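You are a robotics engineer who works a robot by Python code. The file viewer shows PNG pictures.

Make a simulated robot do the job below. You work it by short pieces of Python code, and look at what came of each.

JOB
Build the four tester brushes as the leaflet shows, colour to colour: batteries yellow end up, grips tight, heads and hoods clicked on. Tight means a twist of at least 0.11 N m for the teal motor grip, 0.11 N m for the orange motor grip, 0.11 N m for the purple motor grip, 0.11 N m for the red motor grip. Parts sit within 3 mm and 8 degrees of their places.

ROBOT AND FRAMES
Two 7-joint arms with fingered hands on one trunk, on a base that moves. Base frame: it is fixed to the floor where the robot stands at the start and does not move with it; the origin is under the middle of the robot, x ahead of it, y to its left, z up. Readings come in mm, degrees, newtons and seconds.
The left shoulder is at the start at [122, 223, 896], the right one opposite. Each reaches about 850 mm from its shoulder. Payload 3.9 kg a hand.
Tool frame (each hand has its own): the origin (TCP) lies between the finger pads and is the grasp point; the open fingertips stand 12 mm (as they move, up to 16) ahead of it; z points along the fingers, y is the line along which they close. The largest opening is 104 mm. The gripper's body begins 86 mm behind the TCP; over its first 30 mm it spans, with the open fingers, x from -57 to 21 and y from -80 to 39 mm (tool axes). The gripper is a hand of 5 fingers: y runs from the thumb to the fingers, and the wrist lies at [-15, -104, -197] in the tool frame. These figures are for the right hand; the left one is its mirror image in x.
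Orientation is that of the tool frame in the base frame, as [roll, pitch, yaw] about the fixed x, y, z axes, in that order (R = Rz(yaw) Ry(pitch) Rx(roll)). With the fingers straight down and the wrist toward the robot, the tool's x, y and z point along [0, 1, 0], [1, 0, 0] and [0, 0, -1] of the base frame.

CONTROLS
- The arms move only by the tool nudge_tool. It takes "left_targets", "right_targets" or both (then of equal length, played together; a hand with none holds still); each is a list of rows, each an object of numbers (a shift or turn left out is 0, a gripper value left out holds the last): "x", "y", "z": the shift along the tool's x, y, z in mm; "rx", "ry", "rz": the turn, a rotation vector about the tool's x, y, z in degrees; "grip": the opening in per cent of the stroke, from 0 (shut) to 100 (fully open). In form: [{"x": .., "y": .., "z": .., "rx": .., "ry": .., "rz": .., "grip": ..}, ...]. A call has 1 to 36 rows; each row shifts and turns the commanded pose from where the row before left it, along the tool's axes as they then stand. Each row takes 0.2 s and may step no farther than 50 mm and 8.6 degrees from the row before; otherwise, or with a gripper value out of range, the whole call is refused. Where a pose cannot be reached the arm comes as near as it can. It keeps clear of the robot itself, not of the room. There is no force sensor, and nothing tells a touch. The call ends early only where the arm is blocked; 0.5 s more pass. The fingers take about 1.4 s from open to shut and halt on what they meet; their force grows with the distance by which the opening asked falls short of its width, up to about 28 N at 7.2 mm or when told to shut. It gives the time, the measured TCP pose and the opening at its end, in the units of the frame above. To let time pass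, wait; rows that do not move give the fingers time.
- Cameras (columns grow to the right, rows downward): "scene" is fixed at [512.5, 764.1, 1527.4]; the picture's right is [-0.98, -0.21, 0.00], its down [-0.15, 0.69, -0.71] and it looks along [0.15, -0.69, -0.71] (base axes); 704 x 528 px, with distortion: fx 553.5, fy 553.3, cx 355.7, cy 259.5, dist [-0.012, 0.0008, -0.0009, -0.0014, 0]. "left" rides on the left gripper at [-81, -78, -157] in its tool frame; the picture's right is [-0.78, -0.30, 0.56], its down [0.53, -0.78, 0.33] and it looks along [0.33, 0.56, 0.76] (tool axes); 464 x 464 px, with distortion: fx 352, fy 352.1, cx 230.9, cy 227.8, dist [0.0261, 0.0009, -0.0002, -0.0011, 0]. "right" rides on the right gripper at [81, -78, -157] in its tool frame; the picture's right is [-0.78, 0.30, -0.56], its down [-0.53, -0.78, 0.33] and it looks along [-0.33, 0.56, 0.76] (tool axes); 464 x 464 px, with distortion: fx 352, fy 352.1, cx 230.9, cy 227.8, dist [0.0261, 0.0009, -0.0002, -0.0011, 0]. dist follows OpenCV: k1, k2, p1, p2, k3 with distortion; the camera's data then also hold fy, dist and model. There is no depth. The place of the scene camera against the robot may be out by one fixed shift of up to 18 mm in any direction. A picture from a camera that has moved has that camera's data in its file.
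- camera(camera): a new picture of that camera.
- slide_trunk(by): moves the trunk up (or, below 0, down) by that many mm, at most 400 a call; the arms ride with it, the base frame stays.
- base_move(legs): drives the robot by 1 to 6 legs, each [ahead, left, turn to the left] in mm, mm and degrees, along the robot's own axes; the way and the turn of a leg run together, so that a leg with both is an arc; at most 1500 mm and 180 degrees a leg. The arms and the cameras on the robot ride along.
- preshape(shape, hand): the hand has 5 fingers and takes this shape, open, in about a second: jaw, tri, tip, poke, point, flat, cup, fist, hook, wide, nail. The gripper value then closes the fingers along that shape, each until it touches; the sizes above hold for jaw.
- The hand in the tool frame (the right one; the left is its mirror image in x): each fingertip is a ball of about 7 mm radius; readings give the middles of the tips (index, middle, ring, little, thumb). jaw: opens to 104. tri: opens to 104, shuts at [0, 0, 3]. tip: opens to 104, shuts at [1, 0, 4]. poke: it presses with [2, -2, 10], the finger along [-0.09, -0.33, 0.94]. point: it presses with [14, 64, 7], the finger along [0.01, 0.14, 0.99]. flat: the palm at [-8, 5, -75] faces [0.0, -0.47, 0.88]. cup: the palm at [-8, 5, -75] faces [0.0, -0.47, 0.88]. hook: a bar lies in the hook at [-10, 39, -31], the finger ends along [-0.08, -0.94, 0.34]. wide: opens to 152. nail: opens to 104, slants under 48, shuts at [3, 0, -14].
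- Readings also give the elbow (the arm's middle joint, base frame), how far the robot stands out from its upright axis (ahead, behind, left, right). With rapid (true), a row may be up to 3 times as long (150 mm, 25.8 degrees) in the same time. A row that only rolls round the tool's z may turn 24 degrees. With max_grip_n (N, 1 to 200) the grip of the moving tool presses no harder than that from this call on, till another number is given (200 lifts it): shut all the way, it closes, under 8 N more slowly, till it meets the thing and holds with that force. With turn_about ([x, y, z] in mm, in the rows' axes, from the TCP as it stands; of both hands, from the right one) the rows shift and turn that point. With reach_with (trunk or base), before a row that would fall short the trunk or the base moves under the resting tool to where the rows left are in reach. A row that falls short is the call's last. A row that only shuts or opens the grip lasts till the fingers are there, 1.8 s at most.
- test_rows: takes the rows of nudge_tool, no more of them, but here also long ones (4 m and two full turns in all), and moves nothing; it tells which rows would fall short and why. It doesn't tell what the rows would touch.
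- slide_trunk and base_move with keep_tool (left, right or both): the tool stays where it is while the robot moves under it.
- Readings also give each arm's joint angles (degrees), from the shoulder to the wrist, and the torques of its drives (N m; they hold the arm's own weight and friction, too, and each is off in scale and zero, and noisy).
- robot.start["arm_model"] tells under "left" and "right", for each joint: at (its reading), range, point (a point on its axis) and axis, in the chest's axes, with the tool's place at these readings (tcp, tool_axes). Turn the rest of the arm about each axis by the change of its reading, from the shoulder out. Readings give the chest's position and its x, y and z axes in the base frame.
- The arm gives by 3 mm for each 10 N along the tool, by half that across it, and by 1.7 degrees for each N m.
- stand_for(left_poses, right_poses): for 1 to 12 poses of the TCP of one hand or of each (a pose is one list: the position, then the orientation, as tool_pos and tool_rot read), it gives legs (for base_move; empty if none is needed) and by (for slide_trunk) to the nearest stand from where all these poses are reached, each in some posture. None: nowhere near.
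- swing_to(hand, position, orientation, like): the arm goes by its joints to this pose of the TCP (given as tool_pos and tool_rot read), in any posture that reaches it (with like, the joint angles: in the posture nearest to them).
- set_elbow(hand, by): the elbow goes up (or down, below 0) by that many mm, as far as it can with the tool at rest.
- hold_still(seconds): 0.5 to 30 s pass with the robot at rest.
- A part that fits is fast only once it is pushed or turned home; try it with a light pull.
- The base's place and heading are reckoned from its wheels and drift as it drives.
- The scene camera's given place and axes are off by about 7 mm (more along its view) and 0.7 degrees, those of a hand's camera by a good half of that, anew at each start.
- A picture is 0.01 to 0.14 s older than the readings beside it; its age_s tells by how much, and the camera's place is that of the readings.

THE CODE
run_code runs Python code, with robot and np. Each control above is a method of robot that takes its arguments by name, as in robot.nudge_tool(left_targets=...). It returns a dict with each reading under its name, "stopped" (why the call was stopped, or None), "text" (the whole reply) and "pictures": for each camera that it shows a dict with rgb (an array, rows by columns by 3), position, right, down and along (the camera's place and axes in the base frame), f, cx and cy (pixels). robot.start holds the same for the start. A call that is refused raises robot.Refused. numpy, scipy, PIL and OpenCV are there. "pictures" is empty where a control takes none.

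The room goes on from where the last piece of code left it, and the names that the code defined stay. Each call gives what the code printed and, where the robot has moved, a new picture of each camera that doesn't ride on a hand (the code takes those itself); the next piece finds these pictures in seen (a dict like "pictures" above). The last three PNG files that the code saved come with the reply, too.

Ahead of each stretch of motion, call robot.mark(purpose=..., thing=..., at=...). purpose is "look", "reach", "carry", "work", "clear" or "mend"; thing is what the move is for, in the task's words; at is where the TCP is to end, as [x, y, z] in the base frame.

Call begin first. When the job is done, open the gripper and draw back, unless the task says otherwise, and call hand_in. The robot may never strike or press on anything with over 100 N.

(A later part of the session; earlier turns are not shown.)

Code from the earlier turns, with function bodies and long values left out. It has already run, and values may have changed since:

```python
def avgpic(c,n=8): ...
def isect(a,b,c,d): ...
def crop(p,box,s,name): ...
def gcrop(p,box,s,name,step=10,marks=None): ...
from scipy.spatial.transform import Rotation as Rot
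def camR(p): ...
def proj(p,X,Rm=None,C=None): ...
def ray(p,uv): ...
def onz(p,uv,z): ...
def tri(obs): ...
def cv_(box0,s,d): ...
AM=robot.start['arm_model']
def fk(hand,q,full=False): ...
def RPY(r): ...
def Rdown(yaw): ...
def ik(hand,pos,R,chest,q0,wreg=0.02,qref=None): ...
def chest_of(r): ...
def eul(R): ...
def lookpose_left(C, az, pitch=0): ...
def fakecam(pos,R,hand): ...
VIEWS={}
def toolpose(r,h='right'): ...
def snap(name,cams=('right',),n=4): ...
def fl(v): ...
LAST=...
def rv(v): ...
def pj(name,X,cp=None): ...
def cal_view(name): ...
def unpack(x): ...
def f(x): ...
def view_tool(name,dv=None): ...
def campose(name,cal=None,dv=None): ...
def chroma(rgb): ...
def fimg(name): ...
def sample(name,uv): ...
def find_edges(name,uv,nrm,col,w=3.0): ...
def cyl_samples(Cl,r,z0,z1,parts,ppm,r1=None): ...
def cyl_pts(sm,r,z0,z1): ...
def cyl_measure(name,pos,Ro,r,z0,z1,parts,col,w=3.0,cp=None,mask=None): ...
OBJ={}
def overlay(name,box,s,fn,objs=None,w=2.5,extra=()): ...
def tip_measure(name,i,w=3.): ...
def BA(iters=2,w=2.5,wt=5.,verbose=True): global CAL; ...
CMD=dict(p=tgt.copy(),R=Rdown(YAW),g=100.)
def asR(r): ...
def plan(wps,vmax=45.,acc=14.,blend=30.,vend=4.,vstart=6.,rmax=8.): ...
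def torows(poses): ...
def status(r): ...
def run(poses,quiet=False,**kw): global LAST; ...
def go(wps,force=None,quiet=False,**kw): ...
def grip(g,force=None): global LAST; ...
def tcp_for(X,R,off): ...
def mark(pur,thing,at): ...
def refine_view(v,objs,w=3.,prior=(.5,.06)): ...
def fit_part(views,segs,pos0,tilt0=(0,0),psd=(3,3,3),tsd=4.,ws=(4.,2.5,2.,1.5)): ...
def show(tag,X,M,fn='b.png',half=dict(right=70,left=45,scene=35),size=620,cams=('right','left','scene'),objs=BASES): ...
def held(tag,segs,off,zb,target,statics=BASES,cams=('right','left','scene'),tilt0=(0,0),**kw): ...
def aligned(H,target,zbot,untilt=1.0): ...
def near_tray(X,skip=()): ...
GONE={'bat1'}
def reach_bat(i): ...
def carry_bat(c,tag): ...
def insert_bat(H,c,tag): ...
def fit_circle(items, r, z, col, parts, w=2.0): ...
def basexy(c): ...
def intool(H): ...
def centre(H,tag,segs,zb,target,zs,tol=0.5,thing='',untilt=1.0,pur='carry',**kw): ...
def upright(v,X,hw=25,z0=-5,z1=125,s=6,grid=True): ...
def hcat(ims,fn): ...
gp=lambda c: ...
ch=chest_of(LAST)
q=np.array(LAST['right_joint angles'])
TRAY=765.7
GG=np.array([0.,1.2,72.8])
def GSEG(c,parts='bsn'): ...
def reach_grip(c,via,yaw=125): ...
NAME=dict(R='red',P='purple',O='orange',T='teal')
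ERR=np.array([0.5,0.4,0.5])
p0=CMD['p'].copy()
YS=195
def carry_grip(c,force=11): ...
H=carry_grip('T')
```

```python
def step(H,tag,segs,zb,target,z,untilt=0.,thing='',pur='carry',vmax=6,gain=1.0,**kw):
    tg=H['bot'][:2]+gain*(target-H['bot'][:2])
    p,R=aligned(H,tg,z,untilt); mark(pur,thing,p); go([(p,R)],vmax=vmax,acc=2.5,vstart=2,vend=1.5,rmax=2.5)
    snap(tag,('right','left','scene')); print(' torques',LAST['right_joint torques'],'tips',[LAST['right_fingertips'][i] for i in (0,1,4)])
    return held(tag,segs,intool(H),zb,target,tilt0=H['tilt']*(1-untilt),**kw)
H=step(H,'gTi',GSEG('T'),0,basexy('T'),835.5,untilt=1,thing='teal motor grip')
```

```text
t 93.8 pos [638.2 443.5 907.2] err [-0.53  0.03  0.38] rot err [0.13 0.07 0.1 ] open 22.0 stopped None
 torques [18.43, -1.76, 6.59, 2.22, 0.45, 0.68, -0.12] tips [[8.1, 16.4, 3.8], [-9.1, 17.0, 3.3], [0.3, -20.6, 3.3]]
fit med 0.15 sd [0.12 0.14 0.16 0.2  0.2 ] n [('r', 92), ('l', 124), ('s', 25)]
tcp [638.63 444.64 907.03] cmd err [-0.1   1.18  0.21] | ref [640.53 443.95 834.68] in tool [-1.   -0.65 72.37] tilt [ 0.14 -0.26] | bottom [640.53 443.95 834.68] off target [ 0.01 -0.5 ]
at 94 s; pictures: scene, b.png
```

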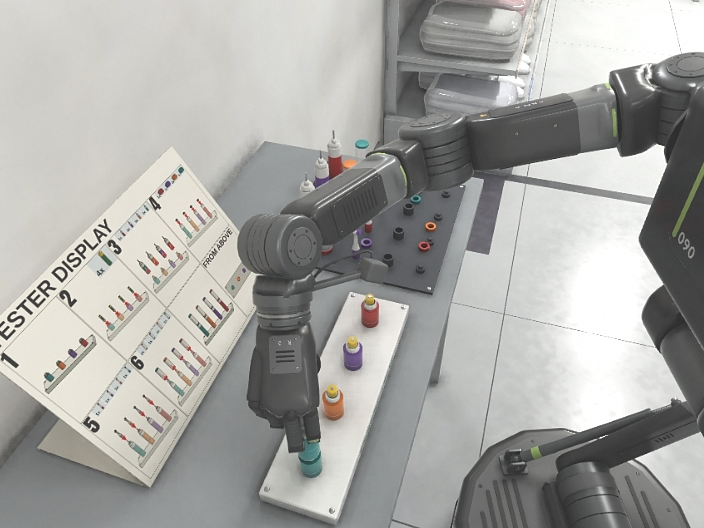

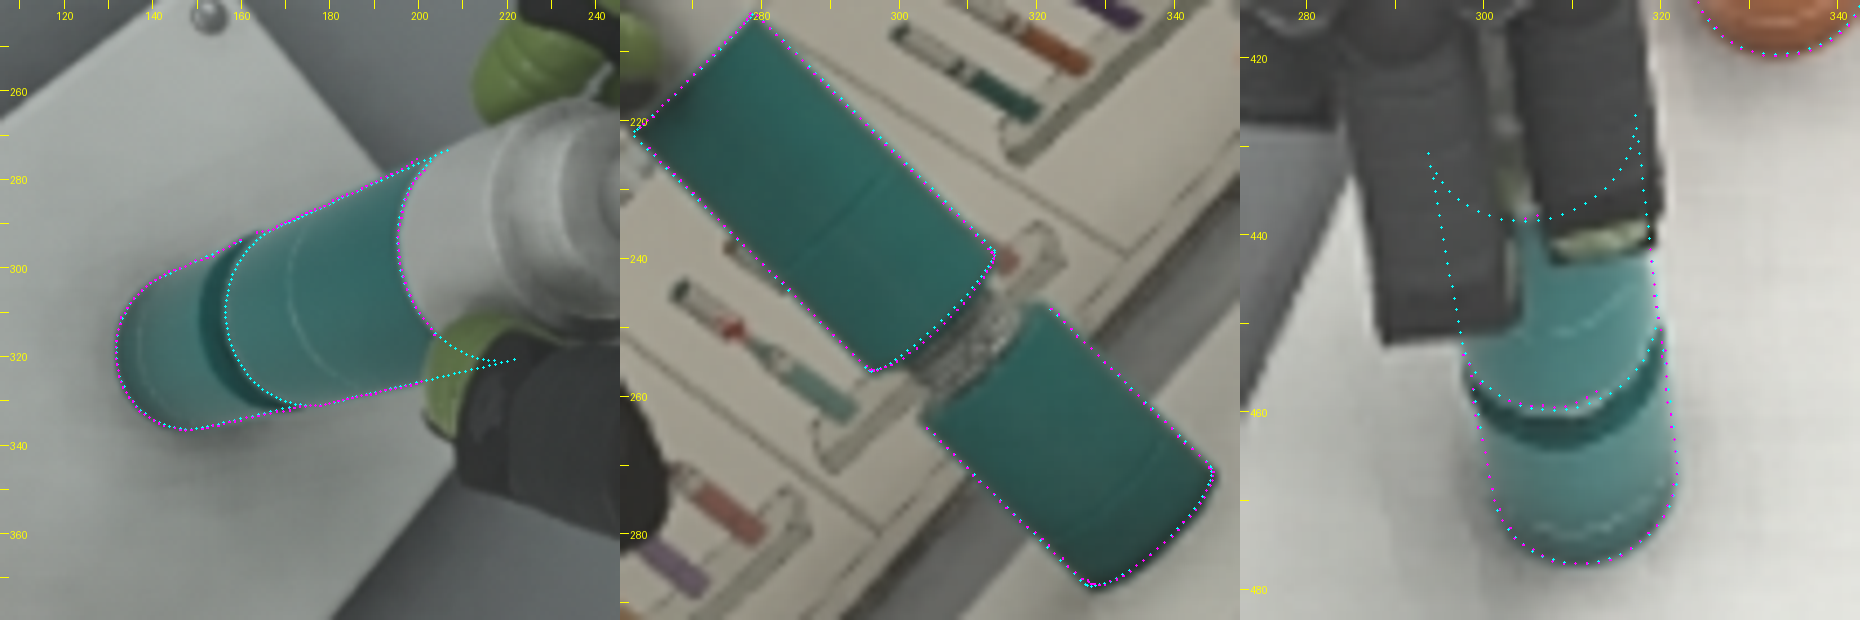

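```python
H=step(H,'gTj',GSEG('T'),0,basexy('T'),830.0,thing='teal motor grip',vmax=2.5,gain=.6)
if H['bot'][2]<830.9:
    H=step(H,'gTk',GSEG('T','sn'),0,basexy('T'),826.0,thing='teal motor grip',vmax=2.5,gain=.5)
```

```text
t 94.8 pos [640.  444.3 902.8] err [1.27 0.53 0.66] rot err [0.13 0.07 0.1 ] open 22.0 stopped None
 torques [19.17, -1.08, 6.94, 2.14, 0.36, 0.7, -0.14] tips [[9.0, 15.2, 5.1], [-8.0, 17.0, 4.2], [0.3, -20.6, 3.3]]
fit med 0.16 sd [0.12 0.15 0.17 0.22 0.2 ] n [('r', 96), ('l', 125), ('s', 27)]
tcp [639.03 445.14 902.68] cmd err [0.3  1.37 0.54] | ref [640.36 444.17 830.13] in tool [-0.47 -0.77 72.56] tilt [-0.27  0.01] | bottom [640.36 444.17 830.13] off target [-0.17 -0.28]
t 95.7 pos [639.6 444.8 902.6] err [0.79 0.89 4.59] rot err [ 0.15 -0.02 -0.1 ] open 21.8 stopped None
 torques [15.85, -1.58, 4.73, 1.72, 0.16, 0.27, -0.13] tips [[9.0, 15.2, 5.1], [-8.9, 16.9, 2.9], [0.3, -20.6, 3.3]]
fit med 0.12 sd [0.13 0.16 0.18 0.21 0.21] n [('r', 81), ('l', 96), ('s', 6)]
tcp [638.93 445.43 902.16] cmd err [0.12 1.52 4.15] | ref [640.31 444.17 830.26] in tool [-0.27 -1.06 71.92] tilt [-0.35  0.15] | bottom [640.31 444.17 830.26] off target [-0.22 -0.28]
at 96 s; pictures: scene, b.png
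```

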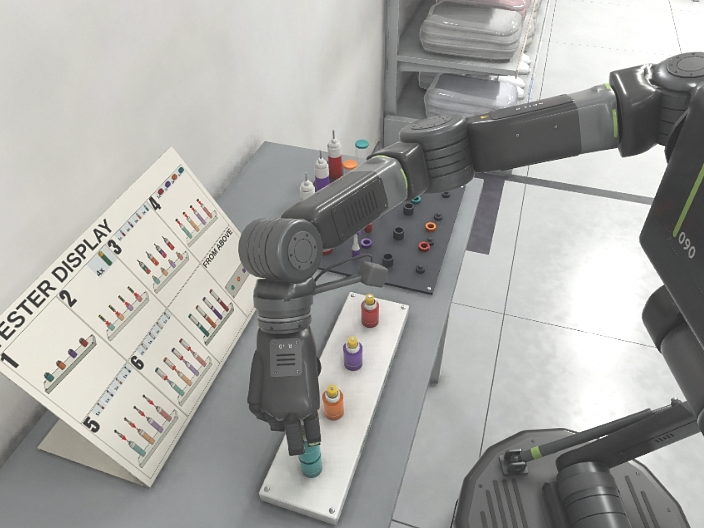

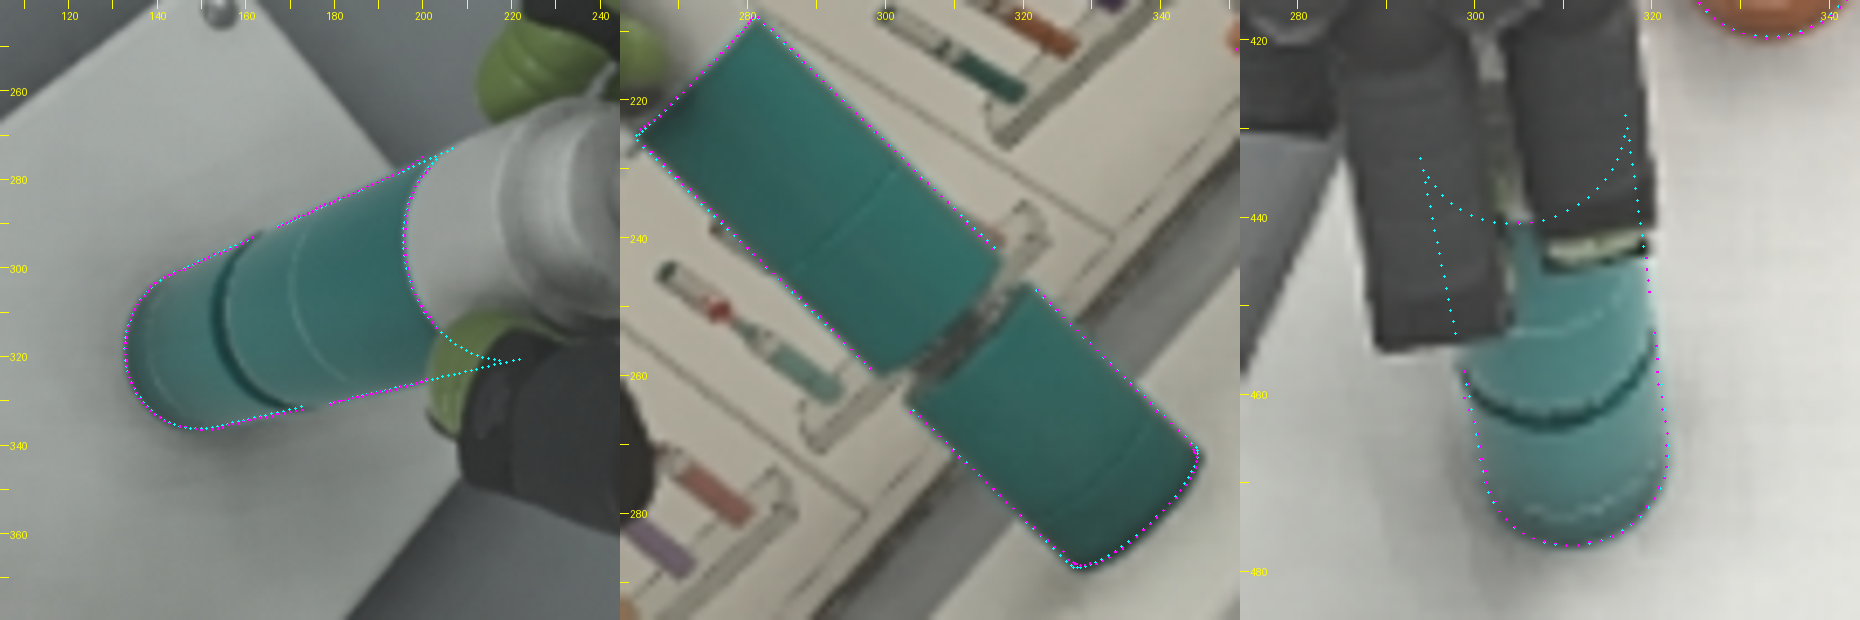

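```python
def yaw_of(R): return np.degrees(np.arctan2(R[1,0],R[0,0]))%360
def twist_poses(axis,ang,dz,derr=(0,0),err0=(0,0),step=16.,grip=None):
    """turn clockwise (seen from above) by ang about the vertical through axis; dz: change of height"""
    p0,R0=CMD['p'].copy(),CMD['R'].copy(); n=max(2,int(np.ceil(abs(ang)/step))+1)
    w=np.ones(n); w[0]=w[-1]=.5; s=np.cumsum(w)/w.sum(); out=[]
    a=np.r_[axis,0]; e0=np.r_[err0,0]
    for t in s:
        Rz=rv([0,0,-ang*t]); out.append((a+Rz@(p0+e0-a)-e0-np.r_[derr,0]*t+[0,0,dz*t],Rz@R0,CMD['g'] if grip is None else grip))
    return out
def rollrows(poses):
    return torows(poses)
ps=twist_poses(basexy('T'),70,0,derr=(0.3,-0.9),err0=(0.1,1.5),step=8.3)
print(torows(ps)[:3])
mark('work','teal motor grip',ps[-1][0]); run(ps)
def look(tag,c,z=None,segs=None):
    snap(tag,('right','left','scene')); print(' yaw',round(yaw_of(CMD['R'])),'torques',LAST['right_joint torques'],'tips',[LAST['right_fingertips'][i] for i in (0,1,4)])
    return held(tag,GSEG(c,'sn') if segs is None else segs,CMD['R'].T@(np.r_[basexy(c),z]-view_tool(tag+'_right')[0]),0,basexy(c),tsd=2)
H=look('gTl','T',829.5)
```

```text
[{'x': -0.090925759457561, 'y': 0.13825404792023077, 'z': -0.00044685338881339374, 'rx': 0.036630382891685215, 'ry': 0.03665899359707291, 'rz': 3.888543573545386}, {'x': -0.18032165778362805, 'y': 0.26925975864383905, 'z': -0.000839784957652128, 'rx': 0.0732607657833705, 'ry': 0.07331798719414571, 'rz': 7.7770871470907705}, {'x': -0.16629698512523017, 'y': 0.2664789632038136, 'z': -0.0009456826951845988, 'rx': 0.07326076578337047, 'ry': 0.0733179871941458, 'rz': 7.777087147090773}]
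t 98.2 pos [641.8 445.4 902.3] err [ 1.32 -0.29  4.29] rot err [ 0.19 -0.03  0.1 ] open 21.6 stopped None
 yaw 125 torques [14.65, -1.97, 5.77, 1.24, -0.26, 0.3, -0.15] tips [[9.0, 15.2, 5.1], [-8.2, 16.9, 2.6], [-0.1, -21.1, 3.5]]
fit med 0.12 sd [0.23 0.13 0.22 0.19 0.28] n [('r', 81), ('l', 96), ('s', 34)]
tcp [640.57 445.91 901.74] cmd err [0.1  0.22 3.73] | ref [640.26 444.16 829.8 ] in tool [-0.86 -0.85 71.95] tilt [0.02 0.23] | bottom [640.26 444.16 829.8 ] off target [-0.26 -0.29]
at 98 s; pictures: scene, b.png
```

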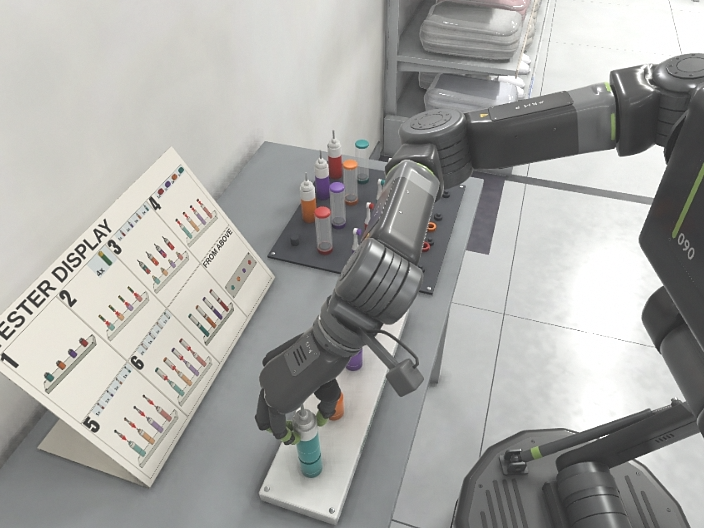

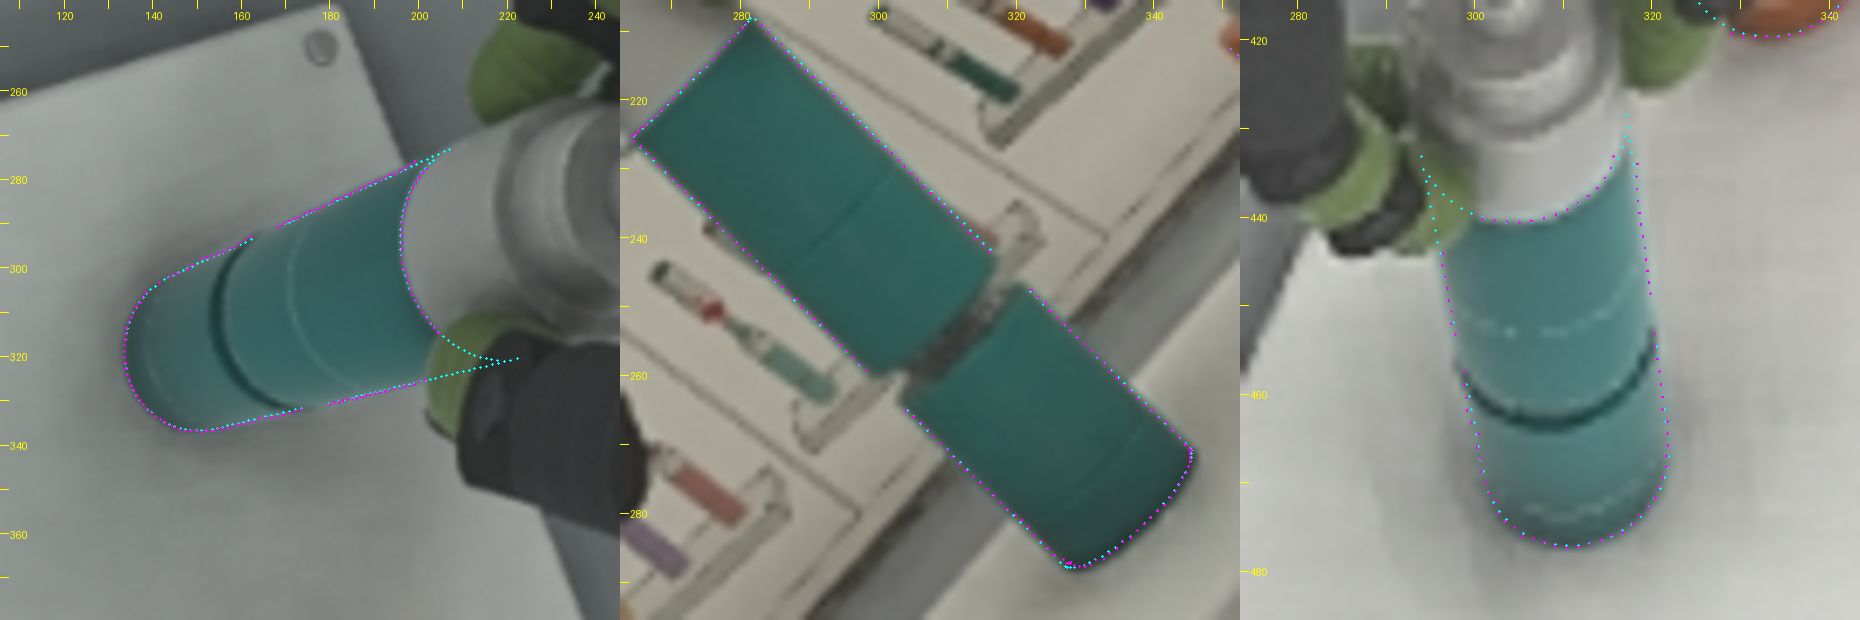

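```python
ps=twist_poses(basexy('T'),72,0,derr=(0,0),err0=(0.3,0.4),step=8.3)
mark('work','teal motor grip',ps[-1][0]); run(ps); print(LAST['right_joint angles'])
H=look('gTm','T',829.3)
```

```text
t 100.7 pos [642.1 445.  901.4] err [0.24 0.68 3.39] rot err [ 0.03 -0.2  -0.  ] open 21.7 stopped None
[84.0, -11.0, -87.5, 58.4, 48.1, -107.2, 116.3]
 yaw 53 torques [14.7, -2.34, 4.14, 0.69, 0.03, -0.16, -0.15] tips [[9.0, 15.2, 5.1], [-8.2, 16.9, 2.6], [-0.1, -20.3, 3.6]]
fit med 0.13 sd [0.12 0.25 0.21 0.3  0.21] n [('r', 78), ('l', 98), ('s', 26)]
tcp [641.97 444.47 900.74] cmd err [0.11 0.15 2.73] | ref [640.13 444.62 829.34] in tool [-0.63 -1.15 71.41] tilt [0.52 0.19] | bottom [640.13 444.62 829.34] off target [-0.39  0.17]
at 101 s; pictures: scene, b.png
```

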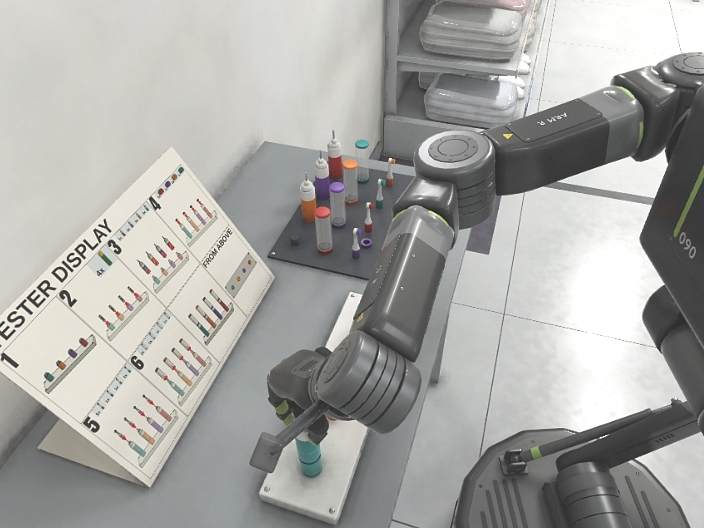

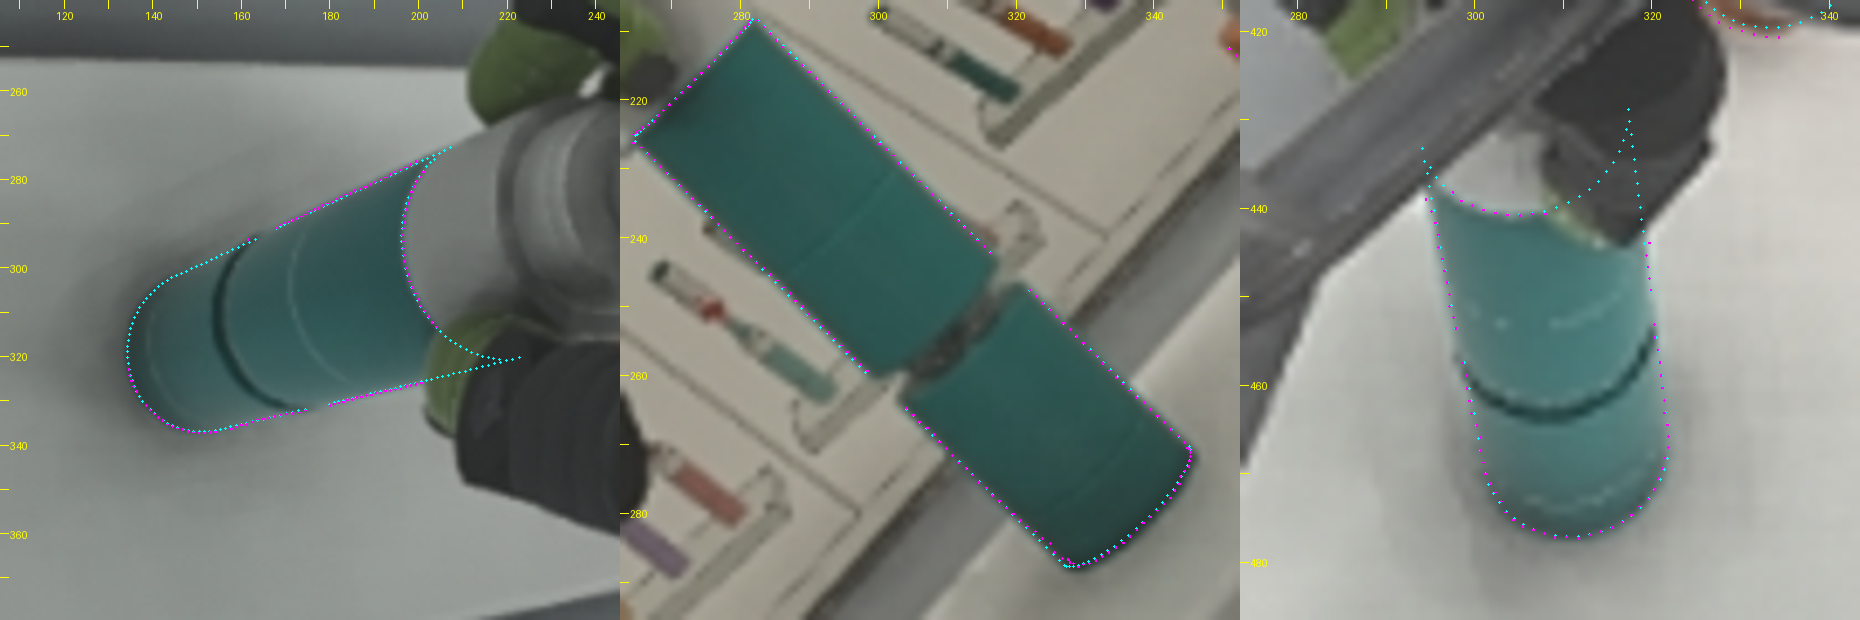

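```python
TA=np.array([-0.4,-0.6,0.]); ERRT=np.array([0.1,0.6,0.5]); YLO,YHI=54.,210.
def roll_rows(ang,step):
    n=max(2,int(np.ceil(abs(ang)/step))+1); w=np.ones(n); w[0]=w[-1]=.5
    return [{'rz':float(a)} for a in w/w.sum()*ang]
def send_rows(rows,force=None,ta=TA):
    """rows about the point ta; keeps CMD in step"""
    global LAST
    kw={'max_grip_n':force} if force else {}
    r=robot.nudge_tool(right_targets=rows,turn_about=fl(ta),**kw); LAST=r
    R=CMD['R']; a=CMD['p']+R@ta
    for w in rows:
        a=a+R@np.array([w.get(k,0.) for k in 'xyz']); R=R@rv([w.get(k,0.) for k in('rx','ry','rz')])
        if 'grip' in w: CMD['g']=w['grip']
    CMD['R']=R; CMD['p']=a-R@ta; status(r)
    if r['stopped'] or np.linalg.norm(np.array(r['right_tool_pos'])-CMD['p'])>10 or np.degrees(Rot.from_matrix(toolpose(r)[1]@R.T).magnitude())>3:
        print(r['text']); raise RuntimeError('fell short')
    return r
def stroke(c,zfoot,force=11,ang=None,back_to=YHI,step=18.):
    y0=yaw_of(CMD['R']); R1=Rdown(y0); a1=np.r_[basexy(c),zfoot+72.4]-ERRT
    d=CMD['R'].T@(a1-(CMD['p']+CMD['R']@TA)); w=Rot.from_matrix(CMD['R'].T@R1).as_rotvec(degrees=True)
    ang=back_to-YLO if ang is None else ang
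    rows=[{'grip':40.},dict(x=float(d[0]),y=float(d[1]),z=float(d[2]),rx=float(w[0]),ry=float(w[1]),rz=float(w[2]-6))]+roll_rows(y0+6-back_to,23.)+[{'grip':0.}]+roll_rows(ang,step)
    mark('work',NAME[c]+' motor grip',a1)
    return send_rows(rows,force)
stroke('T',829.3-0.6); print(LAST['right_joint angles'])
H=look('gTn','T',828.3)
```

```text
t 107.7 pos [641.6 444.5 901.7] err [0.45 0.68 1.1 ] rot err [-0.1  -0.09  0.1 ] open 22.9 stopped None
[86.1, -10.4, -90.4, 60.2, 51.4, -106.1, 117.6]
 yaw 54 torques [16.6, -1.96, 5.06, 0.56, -0.55, -0.32, -0.19] tips [[8.8, 17.0, 3.7], [-9.1, 17.4, 3.7], [-0.1, -20.3, 3.6]]
fit med 0.13 sd [0.13 0.26 0.22 0.3  0.22] n [('r', 80), ('l', 97), ('s', 26)]
tcp [641.37 444.02 901.38] cmd err [0.23 0.2  0.78] | ref [640.15 444.65 828.63] in tool [-0.13 -1.48 72.75] tilt [0.52 0.08] | bottom [640.15 444.65 828.63] off target [-0.38  0.2 ]
at 108 s; pictures: scene, b.png
```

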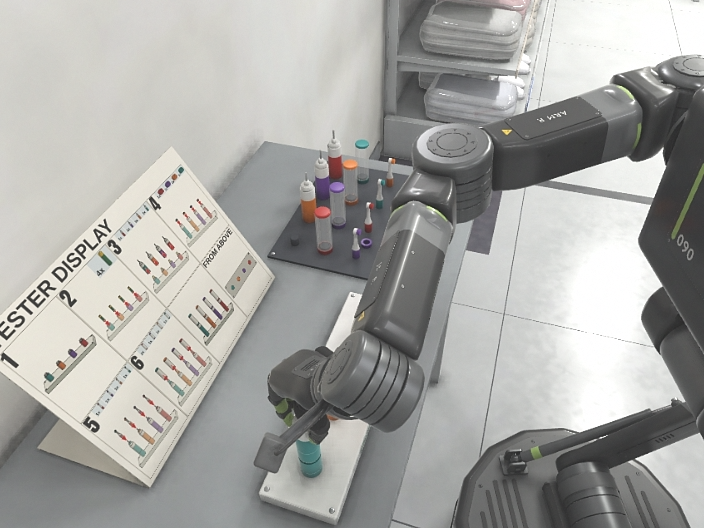

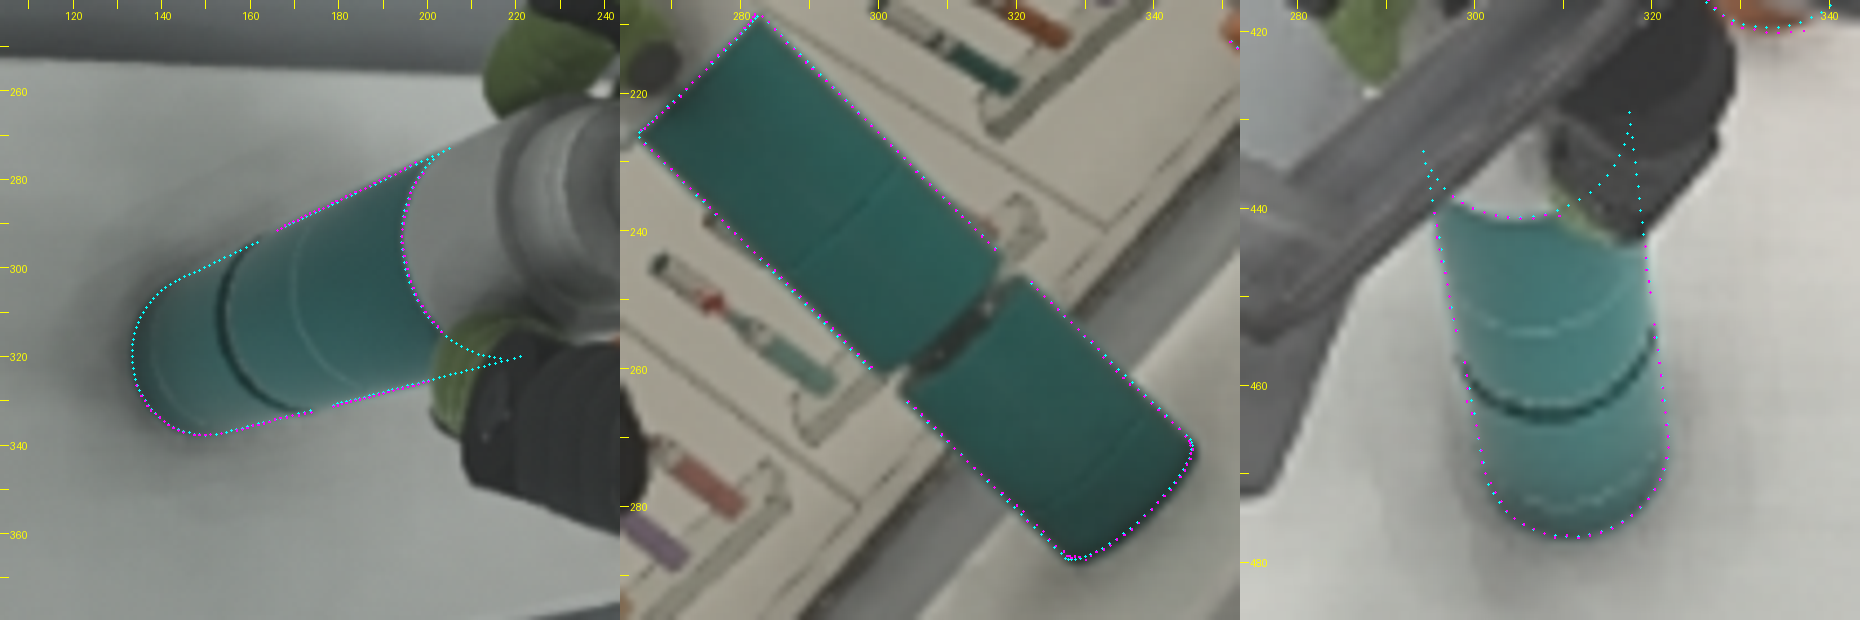

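```python
import io, contextlib
LOG={c:[] for c in 'TOPR'}
def qlook(tag,c,z):
    buf=io.StringIO()
    with contextlib.redirect_stdout(buf): H=look(tag,c,z)
    print('   foot z %.2f'%H['bot'][2],'off',H['bot'][:2]-basexy(c),'tilt',H['tilt'],'tq',LAST['right_joint torques'][3:],'tips',[LAST['right_fingertips'][i] for i in (0,1,4)])
    LOG[c].append((tag,H['bot'][2],LAST['right_joint torques'])); return H
for i in range(4):
    z0=H['bot'][2]
    stroke('T',z0-0.9); H=qlook('gTs%d'%i,'T',z0-0.85)
    if z0-H['bot'][2]<0.4: break
```

```text
t 114.6 pos [642.3 443.4 900.6] err [ 1.15 -0.42  0.97] rot err [-0.08  0.06 -0.3 ] open 21.4 stopped None
   foot z 827.75 off [-0.32 -0.06] tilt [0.17 0.24] tq [0.11, -0.59, -0.55, -0.16] tips [[8.3, 17.0, 3.7], [-9.1, 17.4, 3.7], [-0.1, -20.3, 3.6]]
t 121.5 pos [640.8 443.2 899.9] err [-0.35 -0.62  1.15] rot err [ 0.24 -0.18 -0.2 ] open 20.1 stopped None
   foot z 826.93 off [-0.27  0.06] tilt [0.48 0.22] tq [0.14, -0.67, -0.51, -0.14] tips [[8.3, 17.0, 3.7], [-8.0, 16.3, 4.6], [-0.1, -20.3, 3.6]]
t 128.6 pos [641.4 443.6 898.2] err [ 0.25 -0.22  0.27] rot err [ 0.18  0.24 -0.3 ] open 20.1 stopped None
   foot z 825.99 off [-0.29 -0.02] tilt [0.27 0.12] tq [0.93, -0.61, -0.22, -0.1] tips [[8.3, 17.0, 3.7], [-8.8, 17.5, 4.2], [-0.1, -20.3, 3.6]]
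t 135.7 pos [642.1 443.  897.6] err [ 0.95 -0.82  0.61] rot err [0.06 0.08 0.  ] open 21.7 stopped None
   foot z 825.09 off [-0.29  0.05] tilt [0.42 0.14] tq [0.36, -0.44, -0.68, -0.19] tips [[8.3, 17.0, 3.7], [-8.1, 18.0, 4.5], [-0.1, -20.3, 3.6]]
at 136 s; pictures: scene, b.png
```

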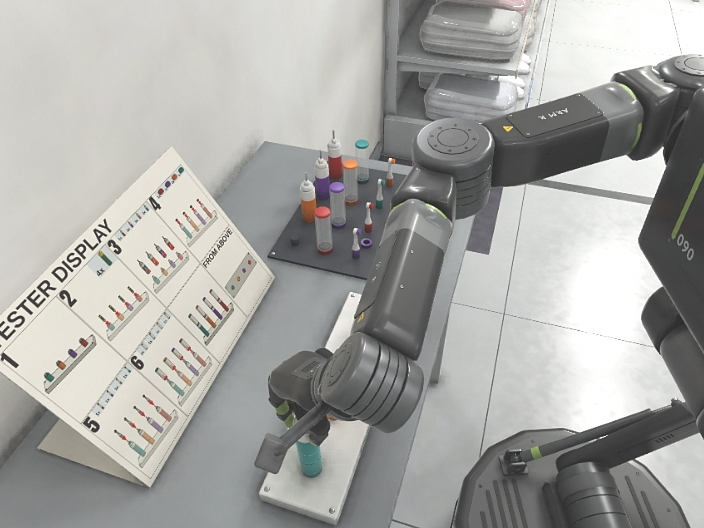

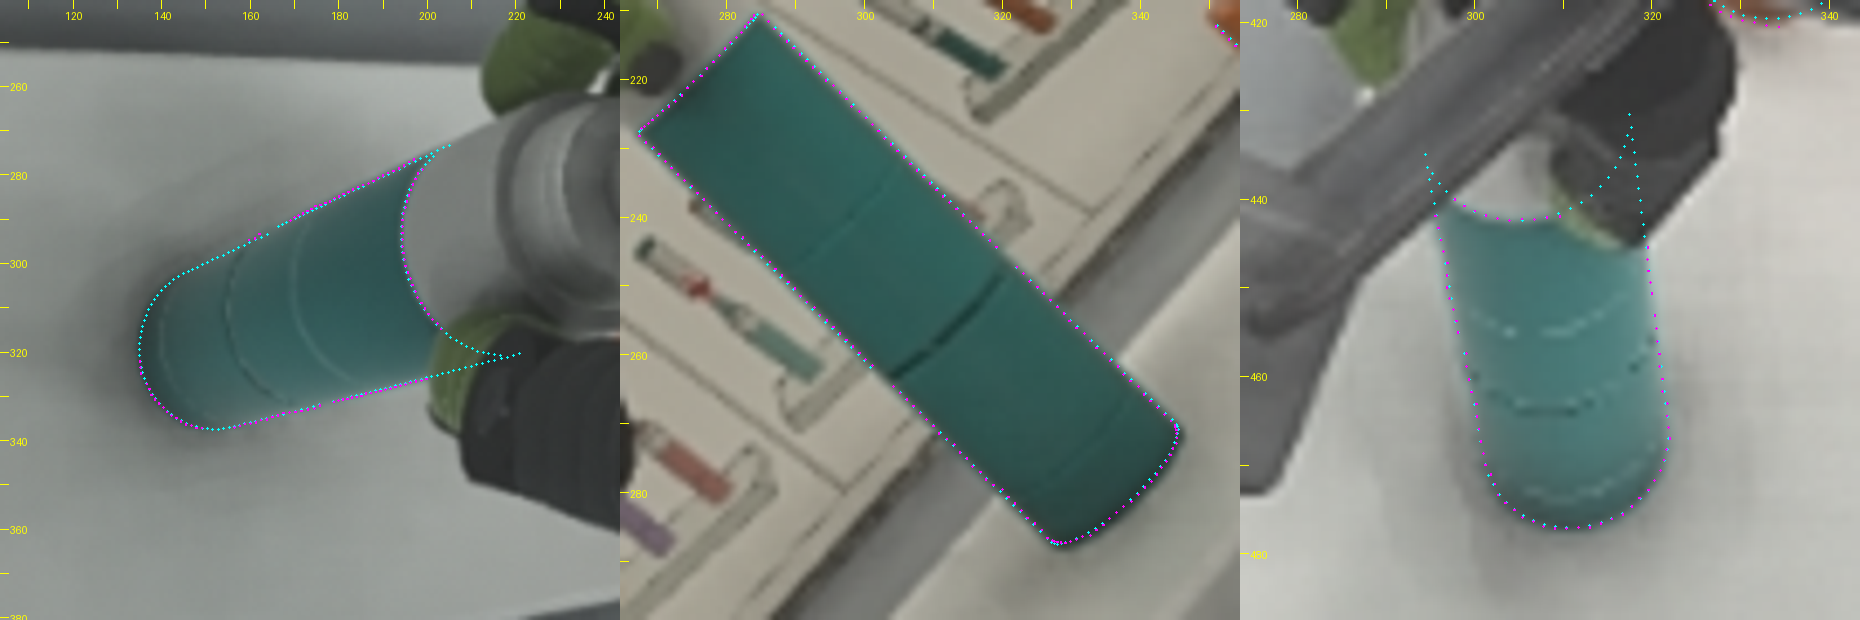

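```python
z0=H['bot'][2]
stroke('T',z0-0.9); H=qlook('gTs4','T',z0-0.85)
```

```text
t 142.4 pos [641.8 443.5 896.3] err [ 0.65 -0.32  0.21] rot err [-0.   0.   0.1] open 20.6 stopped None
   foot z 824.37 off [-0.34 -0.1 ] tilt [0.09 0.02] tq [-0.01, -0.9, -0.59, -0.06] tips [[8.3, 17.0, 3.7], [-8.1, 18.0, 4.5], [-1.0, -20.7, 3.0]]
at 142 s; pictures: scene, b.png
```

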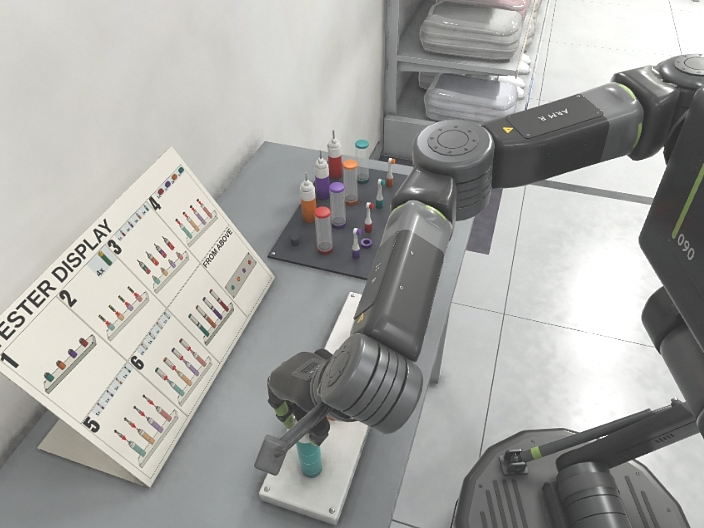

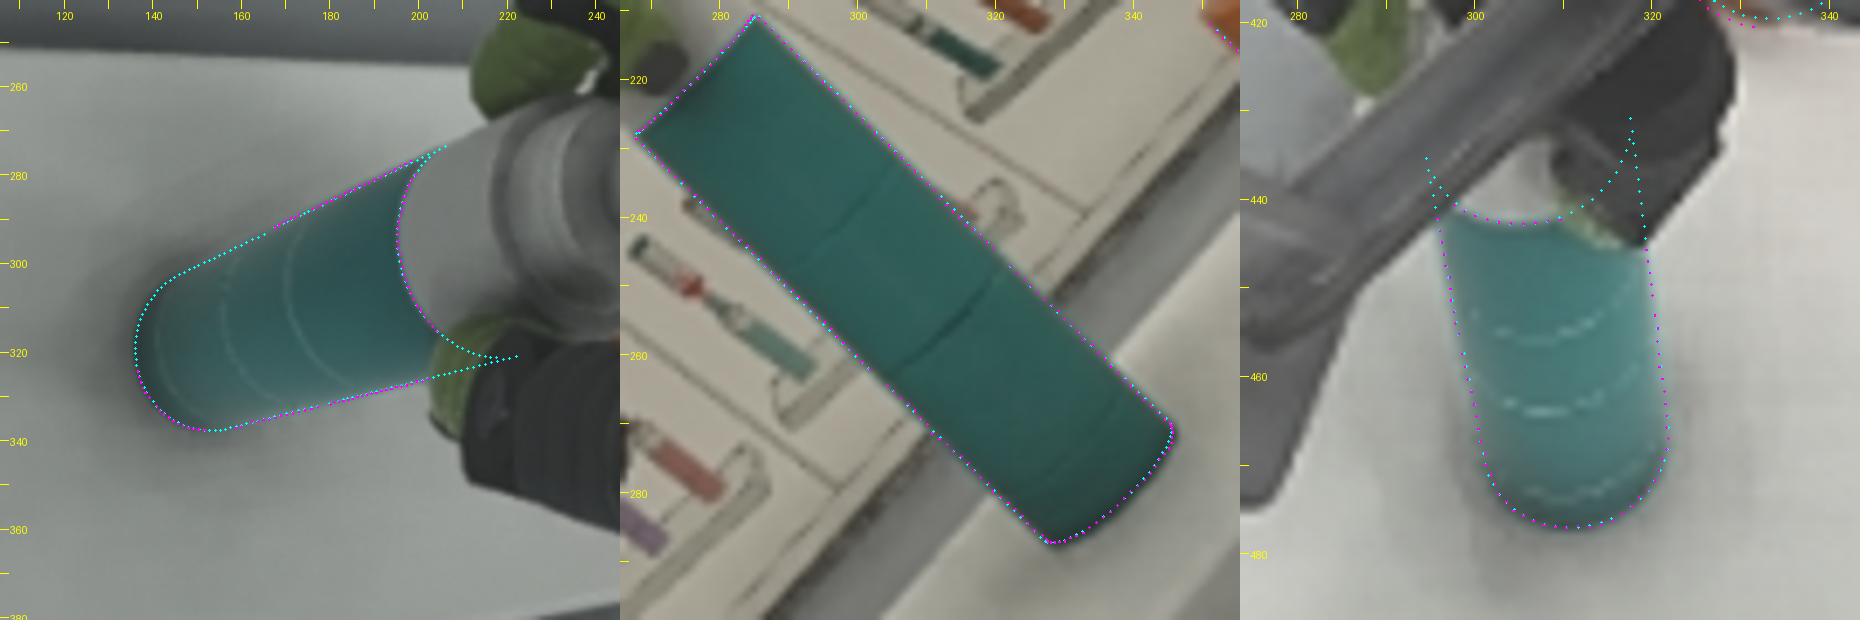

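```python
for i in range(2):
    r=robot.hold_still(seconds=0.5); print(r['clock'],r['right_joint torques'],r['right_tool_pos']); 
LAST=r
```

```text
142.9 [18.33, -1.27, 5.91, 0.47, -0.76, -0.34, -0.11] [641.8, 443.5, 896.2]
143.4 [18.28, -1.3, 6.01, 0.38, -0.8, -0.3, -0.07] [641.8, 443.5, 896.3]
at 143 s; pictures: scene
```

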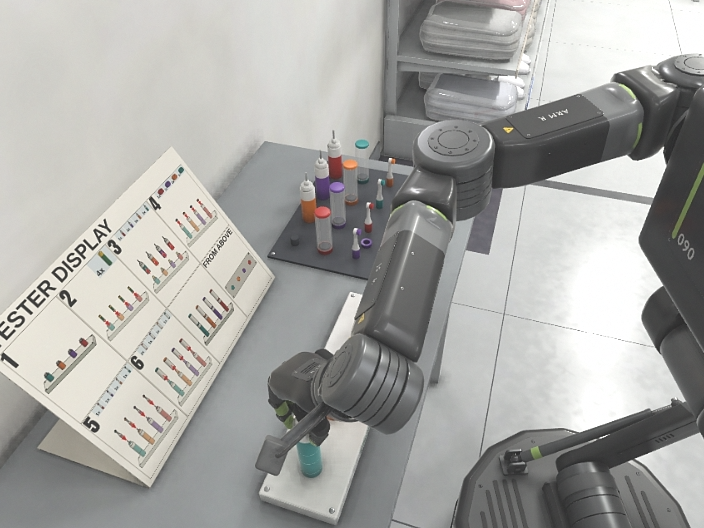

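```python
def tq(): print('   yaw',round(yaw_of(CMD['R'])),'tq',LAST['right_joint torques'],'tips',[LAST['right_fingertips'][i] for i in (0,1,4)])
mark('work','teal motor grip',CMD['p'])
send_rows([{'grip':40.}]+roll_rows(YLO-140,23.)+[{'grip':0.}],force=11); tq()
for i in range(2):
    send_rows(roll_rows(18,9.)); tq()
    H=qlook('gTt%d'%i,'T',824.2)
```

```text
t 148.1 pos [642.7 445.  897.1] err [2.19 0.44 1.01] rot err [ 0.17 -0.27  0.1 ] open 21.8 stopped None
   yaw 140 tq [15.88, -0.61, 6.78, 0.34, -0.17, 0.32, -0.16] tips [[8.3, 17.0, 3.7], [-8.1, 18.0, 4.5], [-1.5, -22.6, 2.8]]
t 149.1 pos [640.1 445.  896.7] err [-0.62  0.5   0.61] rot err [ 0.3  -0.29  0.3 ] open 19.8 stopped None
   yaw 122 tq [15.8, 0.32, 6.37, -0.07, -0.43, -0.29, -0.11] tips [[9.1, 14.5, 4.4], [-8.7, 17.1, 4.3], [-2.9, -20.5, 2.9]]
   foot z 824.27 off [-0.27 -0.16] tilt [0.13 0.16] tq [-0.07, -0.43, -0.29, -0.11] tips [[9.1, 14.5, 4.4], [-8.7, 17.1, 4.3], [-2.9, -20.5, 2.9]]
t 150.1 pos [640.6 445.3 896.3] err [-0.31  0.92  0.21] rot err [ 0.12 -0.07  0.3 ] open 21.2 stopped None
   yaw 104 tq [15.32, 0.42, 5.29, -0.36, -0.19, -0.97, -0.09] tips [[9.1, 14.5, 4.4], [-8.7, 17.1, 4.3], [-3.1, -20.8, 3.0]]
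   foot z 824.32 off [-0.17 -0.28] tilt [0.   0.04] tq [-0.36, -0.19, -0.97, -0.09] tips [[9.1, 14.5, 4.4], [-8.7, 17.1, 4.3], [-3.1, -20.8, 3.0]]
at 150 s; pictures: scene, b.png
```

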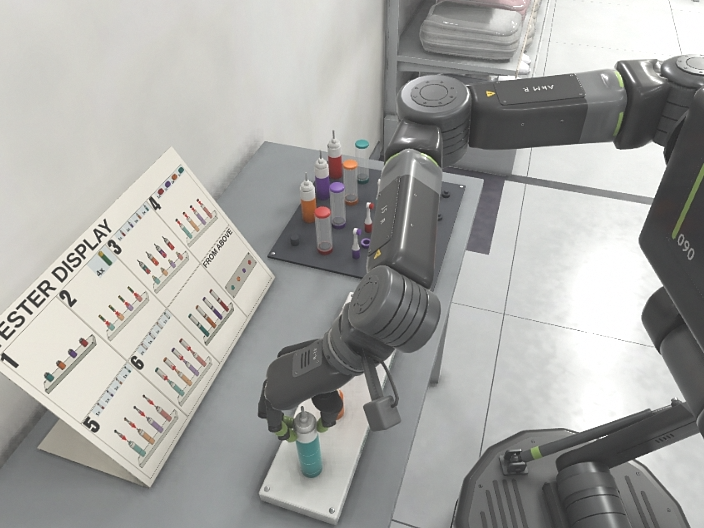

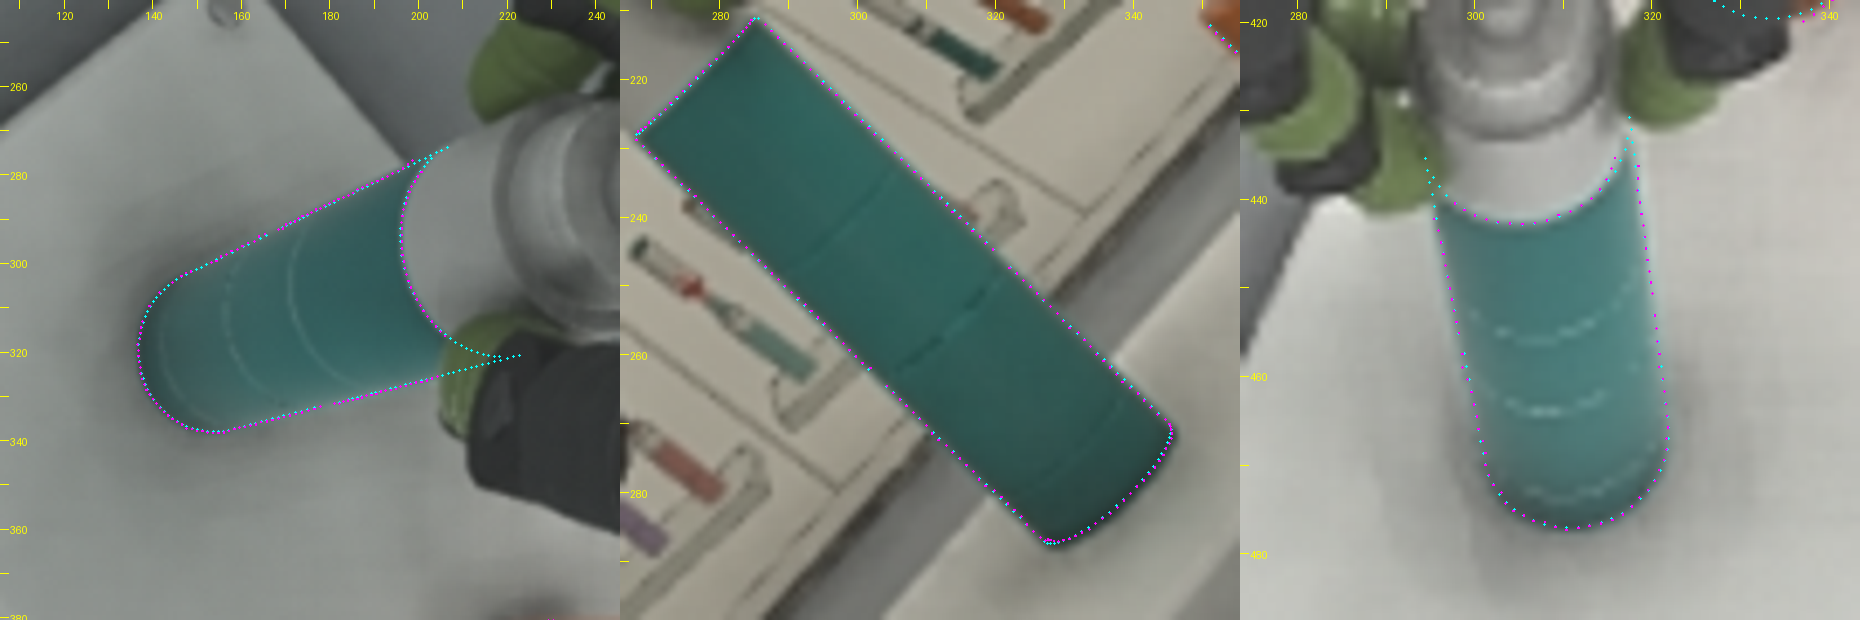

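```python
def kin(st):
    q=st['right_joint angles']; m=AM['right']; Cp,Cr=chest_of(st); R=np.eye(3); t=np.zeros(3); pts=[];axs=[];Rs=[]
    for i in range(7):
        a=np.array(m['axis'][i]); a=a/np.linalg.norm(a); p=np.array(m['point'][i])
        pts.append(Cr@(R@p+t)+Cp); axs.append(Cr@R@a)
        Ri=Rot.from_rotvec(a*np.radians(q[i]-m['at'][i])).as_matrix(); t=t+R@(p-Ri@p); R=R@Ri; Rs.append(Cr@R)
    return np.array(pts)/1000,np.array(axs),Rs,(Cr@(R@np.array(m['tcp'])+t)+Cp)/1000
def greg(st):
    pts,axs,Rs,tcp=kin(st); A=np.zeros((7,28)); up=np.array([0,0,1.])
    for j in range(7):
        for i in range(j,7):
            A[j,3*i:3*i+3]=np.cross(up,axs[j])@Rs[i]
        A[j,21+j]=1
    return A
def jac(st):
    pts,axs,Rs,tcp=kin(st); return np.c_[np.cross(axs,tcp-pts),axs]
free=['s0','st','h1','b1g','b1h','b1i','b1k','b2g','b2h','b3g','b3h','b3m','b3n','b3o','b3q','b3r','b3u','b4g','b4h','b4i0','b4i1','b4k','b4n','gTg','gTh','gTi']
sts=[VIEWS[n+'_right']['state'] for n in free]
A=np.concatenate([greg(s) for s in sts]); y=np.concatenate([s['right_joint torques'] for s in sts]); sg=np.tile([.5,.5,.3,.3,.1,.1,.03],len(sts))
th=np.linalg.solve((A/sg[:,None]).T@(A/sg[:,None])+np.eye(28)*1e-2,(A/sg[:,None]).T@(y/sg))
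res=(y-A@th).reshape(-1,7); SG=res.std(0); print('resid sd',SG,'offs',th[21:])
def wrench(st):
    r=np.array(st['right_joint torques'])-greg(st)@th; J=jac(st)
    Jw=np.r_[J/SG[:,None],np.diag([1/10,1/10,1/10,1/.25,1/.25,1/1.])]; rw=np.r_[r/SG,np.zeros(6)]
    w=np.linalg.lstsq(Jw,rw,rcond=None)[0]; return r,w,np.sqrt(np.diag(np.linalg.inv(Jw.T@Jw)))
for n in ['gTh','gTi','gTj','gTk','gTl','gTm','gTn','gTs0','gTs1','gTs2','gTs3','gTs4','gTt0','gTt1']:
    r_,w,sd=wrench(VIEWS[n+'_right']['state']); print(n,r_,'F',w[:3],'M',w[3:])
print(sd)
def seam(v,c):
    im=np.asarray(upright(v,np.r_[basexy(c),766],hw=8,z0=45,z1=70,s=8,grid=False)).astype(float)
    # rows aligned along the seam's arc are near enough for +-8 mm
    pr=im.mean((1,2)); base=np.polyval(np.polyfit(np.r_[0:50,150:200],pr[np.r_[0:50,150:200]],1),np.arange(200))
    return ((base-pr)/base)[50:150].sum()/8
for n in ['gTs1','gTs2','gTs3','gTs4','gTt0','gTt1']: print(n,round(seam(n+'_left','T'),3))
```

```text
resid sd [0.35 0.33 0.14 0.16 0.06 0.06 0.03] offs [ 0.49 -0.24  0.   -0.13 -0.04  0.05 -0.13]
gTh [ 0.64  0.11  0.29 -0.23  0.14 -0.05 -0.05] F [ 1.07 -0.17  0.89] M [-0.01  0.27  0.22]
gTi [ 0.18 -0.57 -0.04 -0.03  0.01  0.1  -0.  ] F [ 0.4   1.23 -0.16] M [-0.14  0.05  0.05]
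gTj [ 0.93  0.15  0.34 -0.15 -0.09  0.12 -0.02] F [0.99 0.22 1.02] M [-0.08  0.03  0.03]
gTk [-2.39 -0.35 -1.87 -0.58 -0.29 -0.31 -0.01] F [-0.11  1.2  -5.09] M [-0.16  0.05  0.03]
gTl [-2.26 -0.68 -1.53 -0.49  0.36 -0.18 -0.03] F [ 0.14  1.87 -4.34] M [-0.25  0.06 -0.06]
gTm [-2.18 -0.77 -1.33 -0.06  0.72  0.12 -0.03] F [-1.1   0.99 -5.67] M [-0.24 -0.09 -0.14]
gTn [-0.26 -0.71 -0.56  0.15  0.14 -0.03 -0.07] F [-0.72  0.5  -1.4 ] M [-0.21 -0.15  0.  ]
gTs0 [-0.02 -0.15 -0.07 -0.07  0.1  -0.25 -0.04] F [-0.49 -0.34  0.32] M [-0.12  0.04 -0.07]
gTs1 [ 1.17 -1.03  0.57 -0.13  0.02 -0.21 -0.02] F [-0.29  1.35  2.62] M [-0.32  0.21 -0.21]
gTs2 [-0.08 -0.13  0.07  0.48  0.08  0.07  0.02] F [-1.16 -0.45  0.09] M [ 0.17 -0.15  0.1 ]
gTs3 [ 1.07 -0.81 -0.31  0.22  0.25 -0.38 -0.07] F [-1.74 -0.37  0.93] M [-0.22 -0.06 -0.08]
gTs4 [ 1.2  -0.45  0.05 -0.22 -0.21 -0.29  0.06] F [-0.04  0.49  1.72] M [-0.27 -0.06 -0.18]
gTt0 [-1.26  0.73 -1.22 -0.1   0.24 -0.63  0.01] F [-0.78 -2.02 -1.85] M [-0.05 -0.1  -0.18]
gTt1 [-1.66  0.97 -1.99 -0.45  0.58 -1.1   0.03] F [-1.05 -2.82 -3.02] M [-0.27 -0.05 -0.41]
[0.5  0.88 0.44 0.17 0.11 0.09]
gTs1 0.943
gTs2 0.605
gTs3 0.386
gTs4 0.177
gTt0 0.141
gTt1 -0.121
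at 150 s; pictures: none, as the robot has not moved
```

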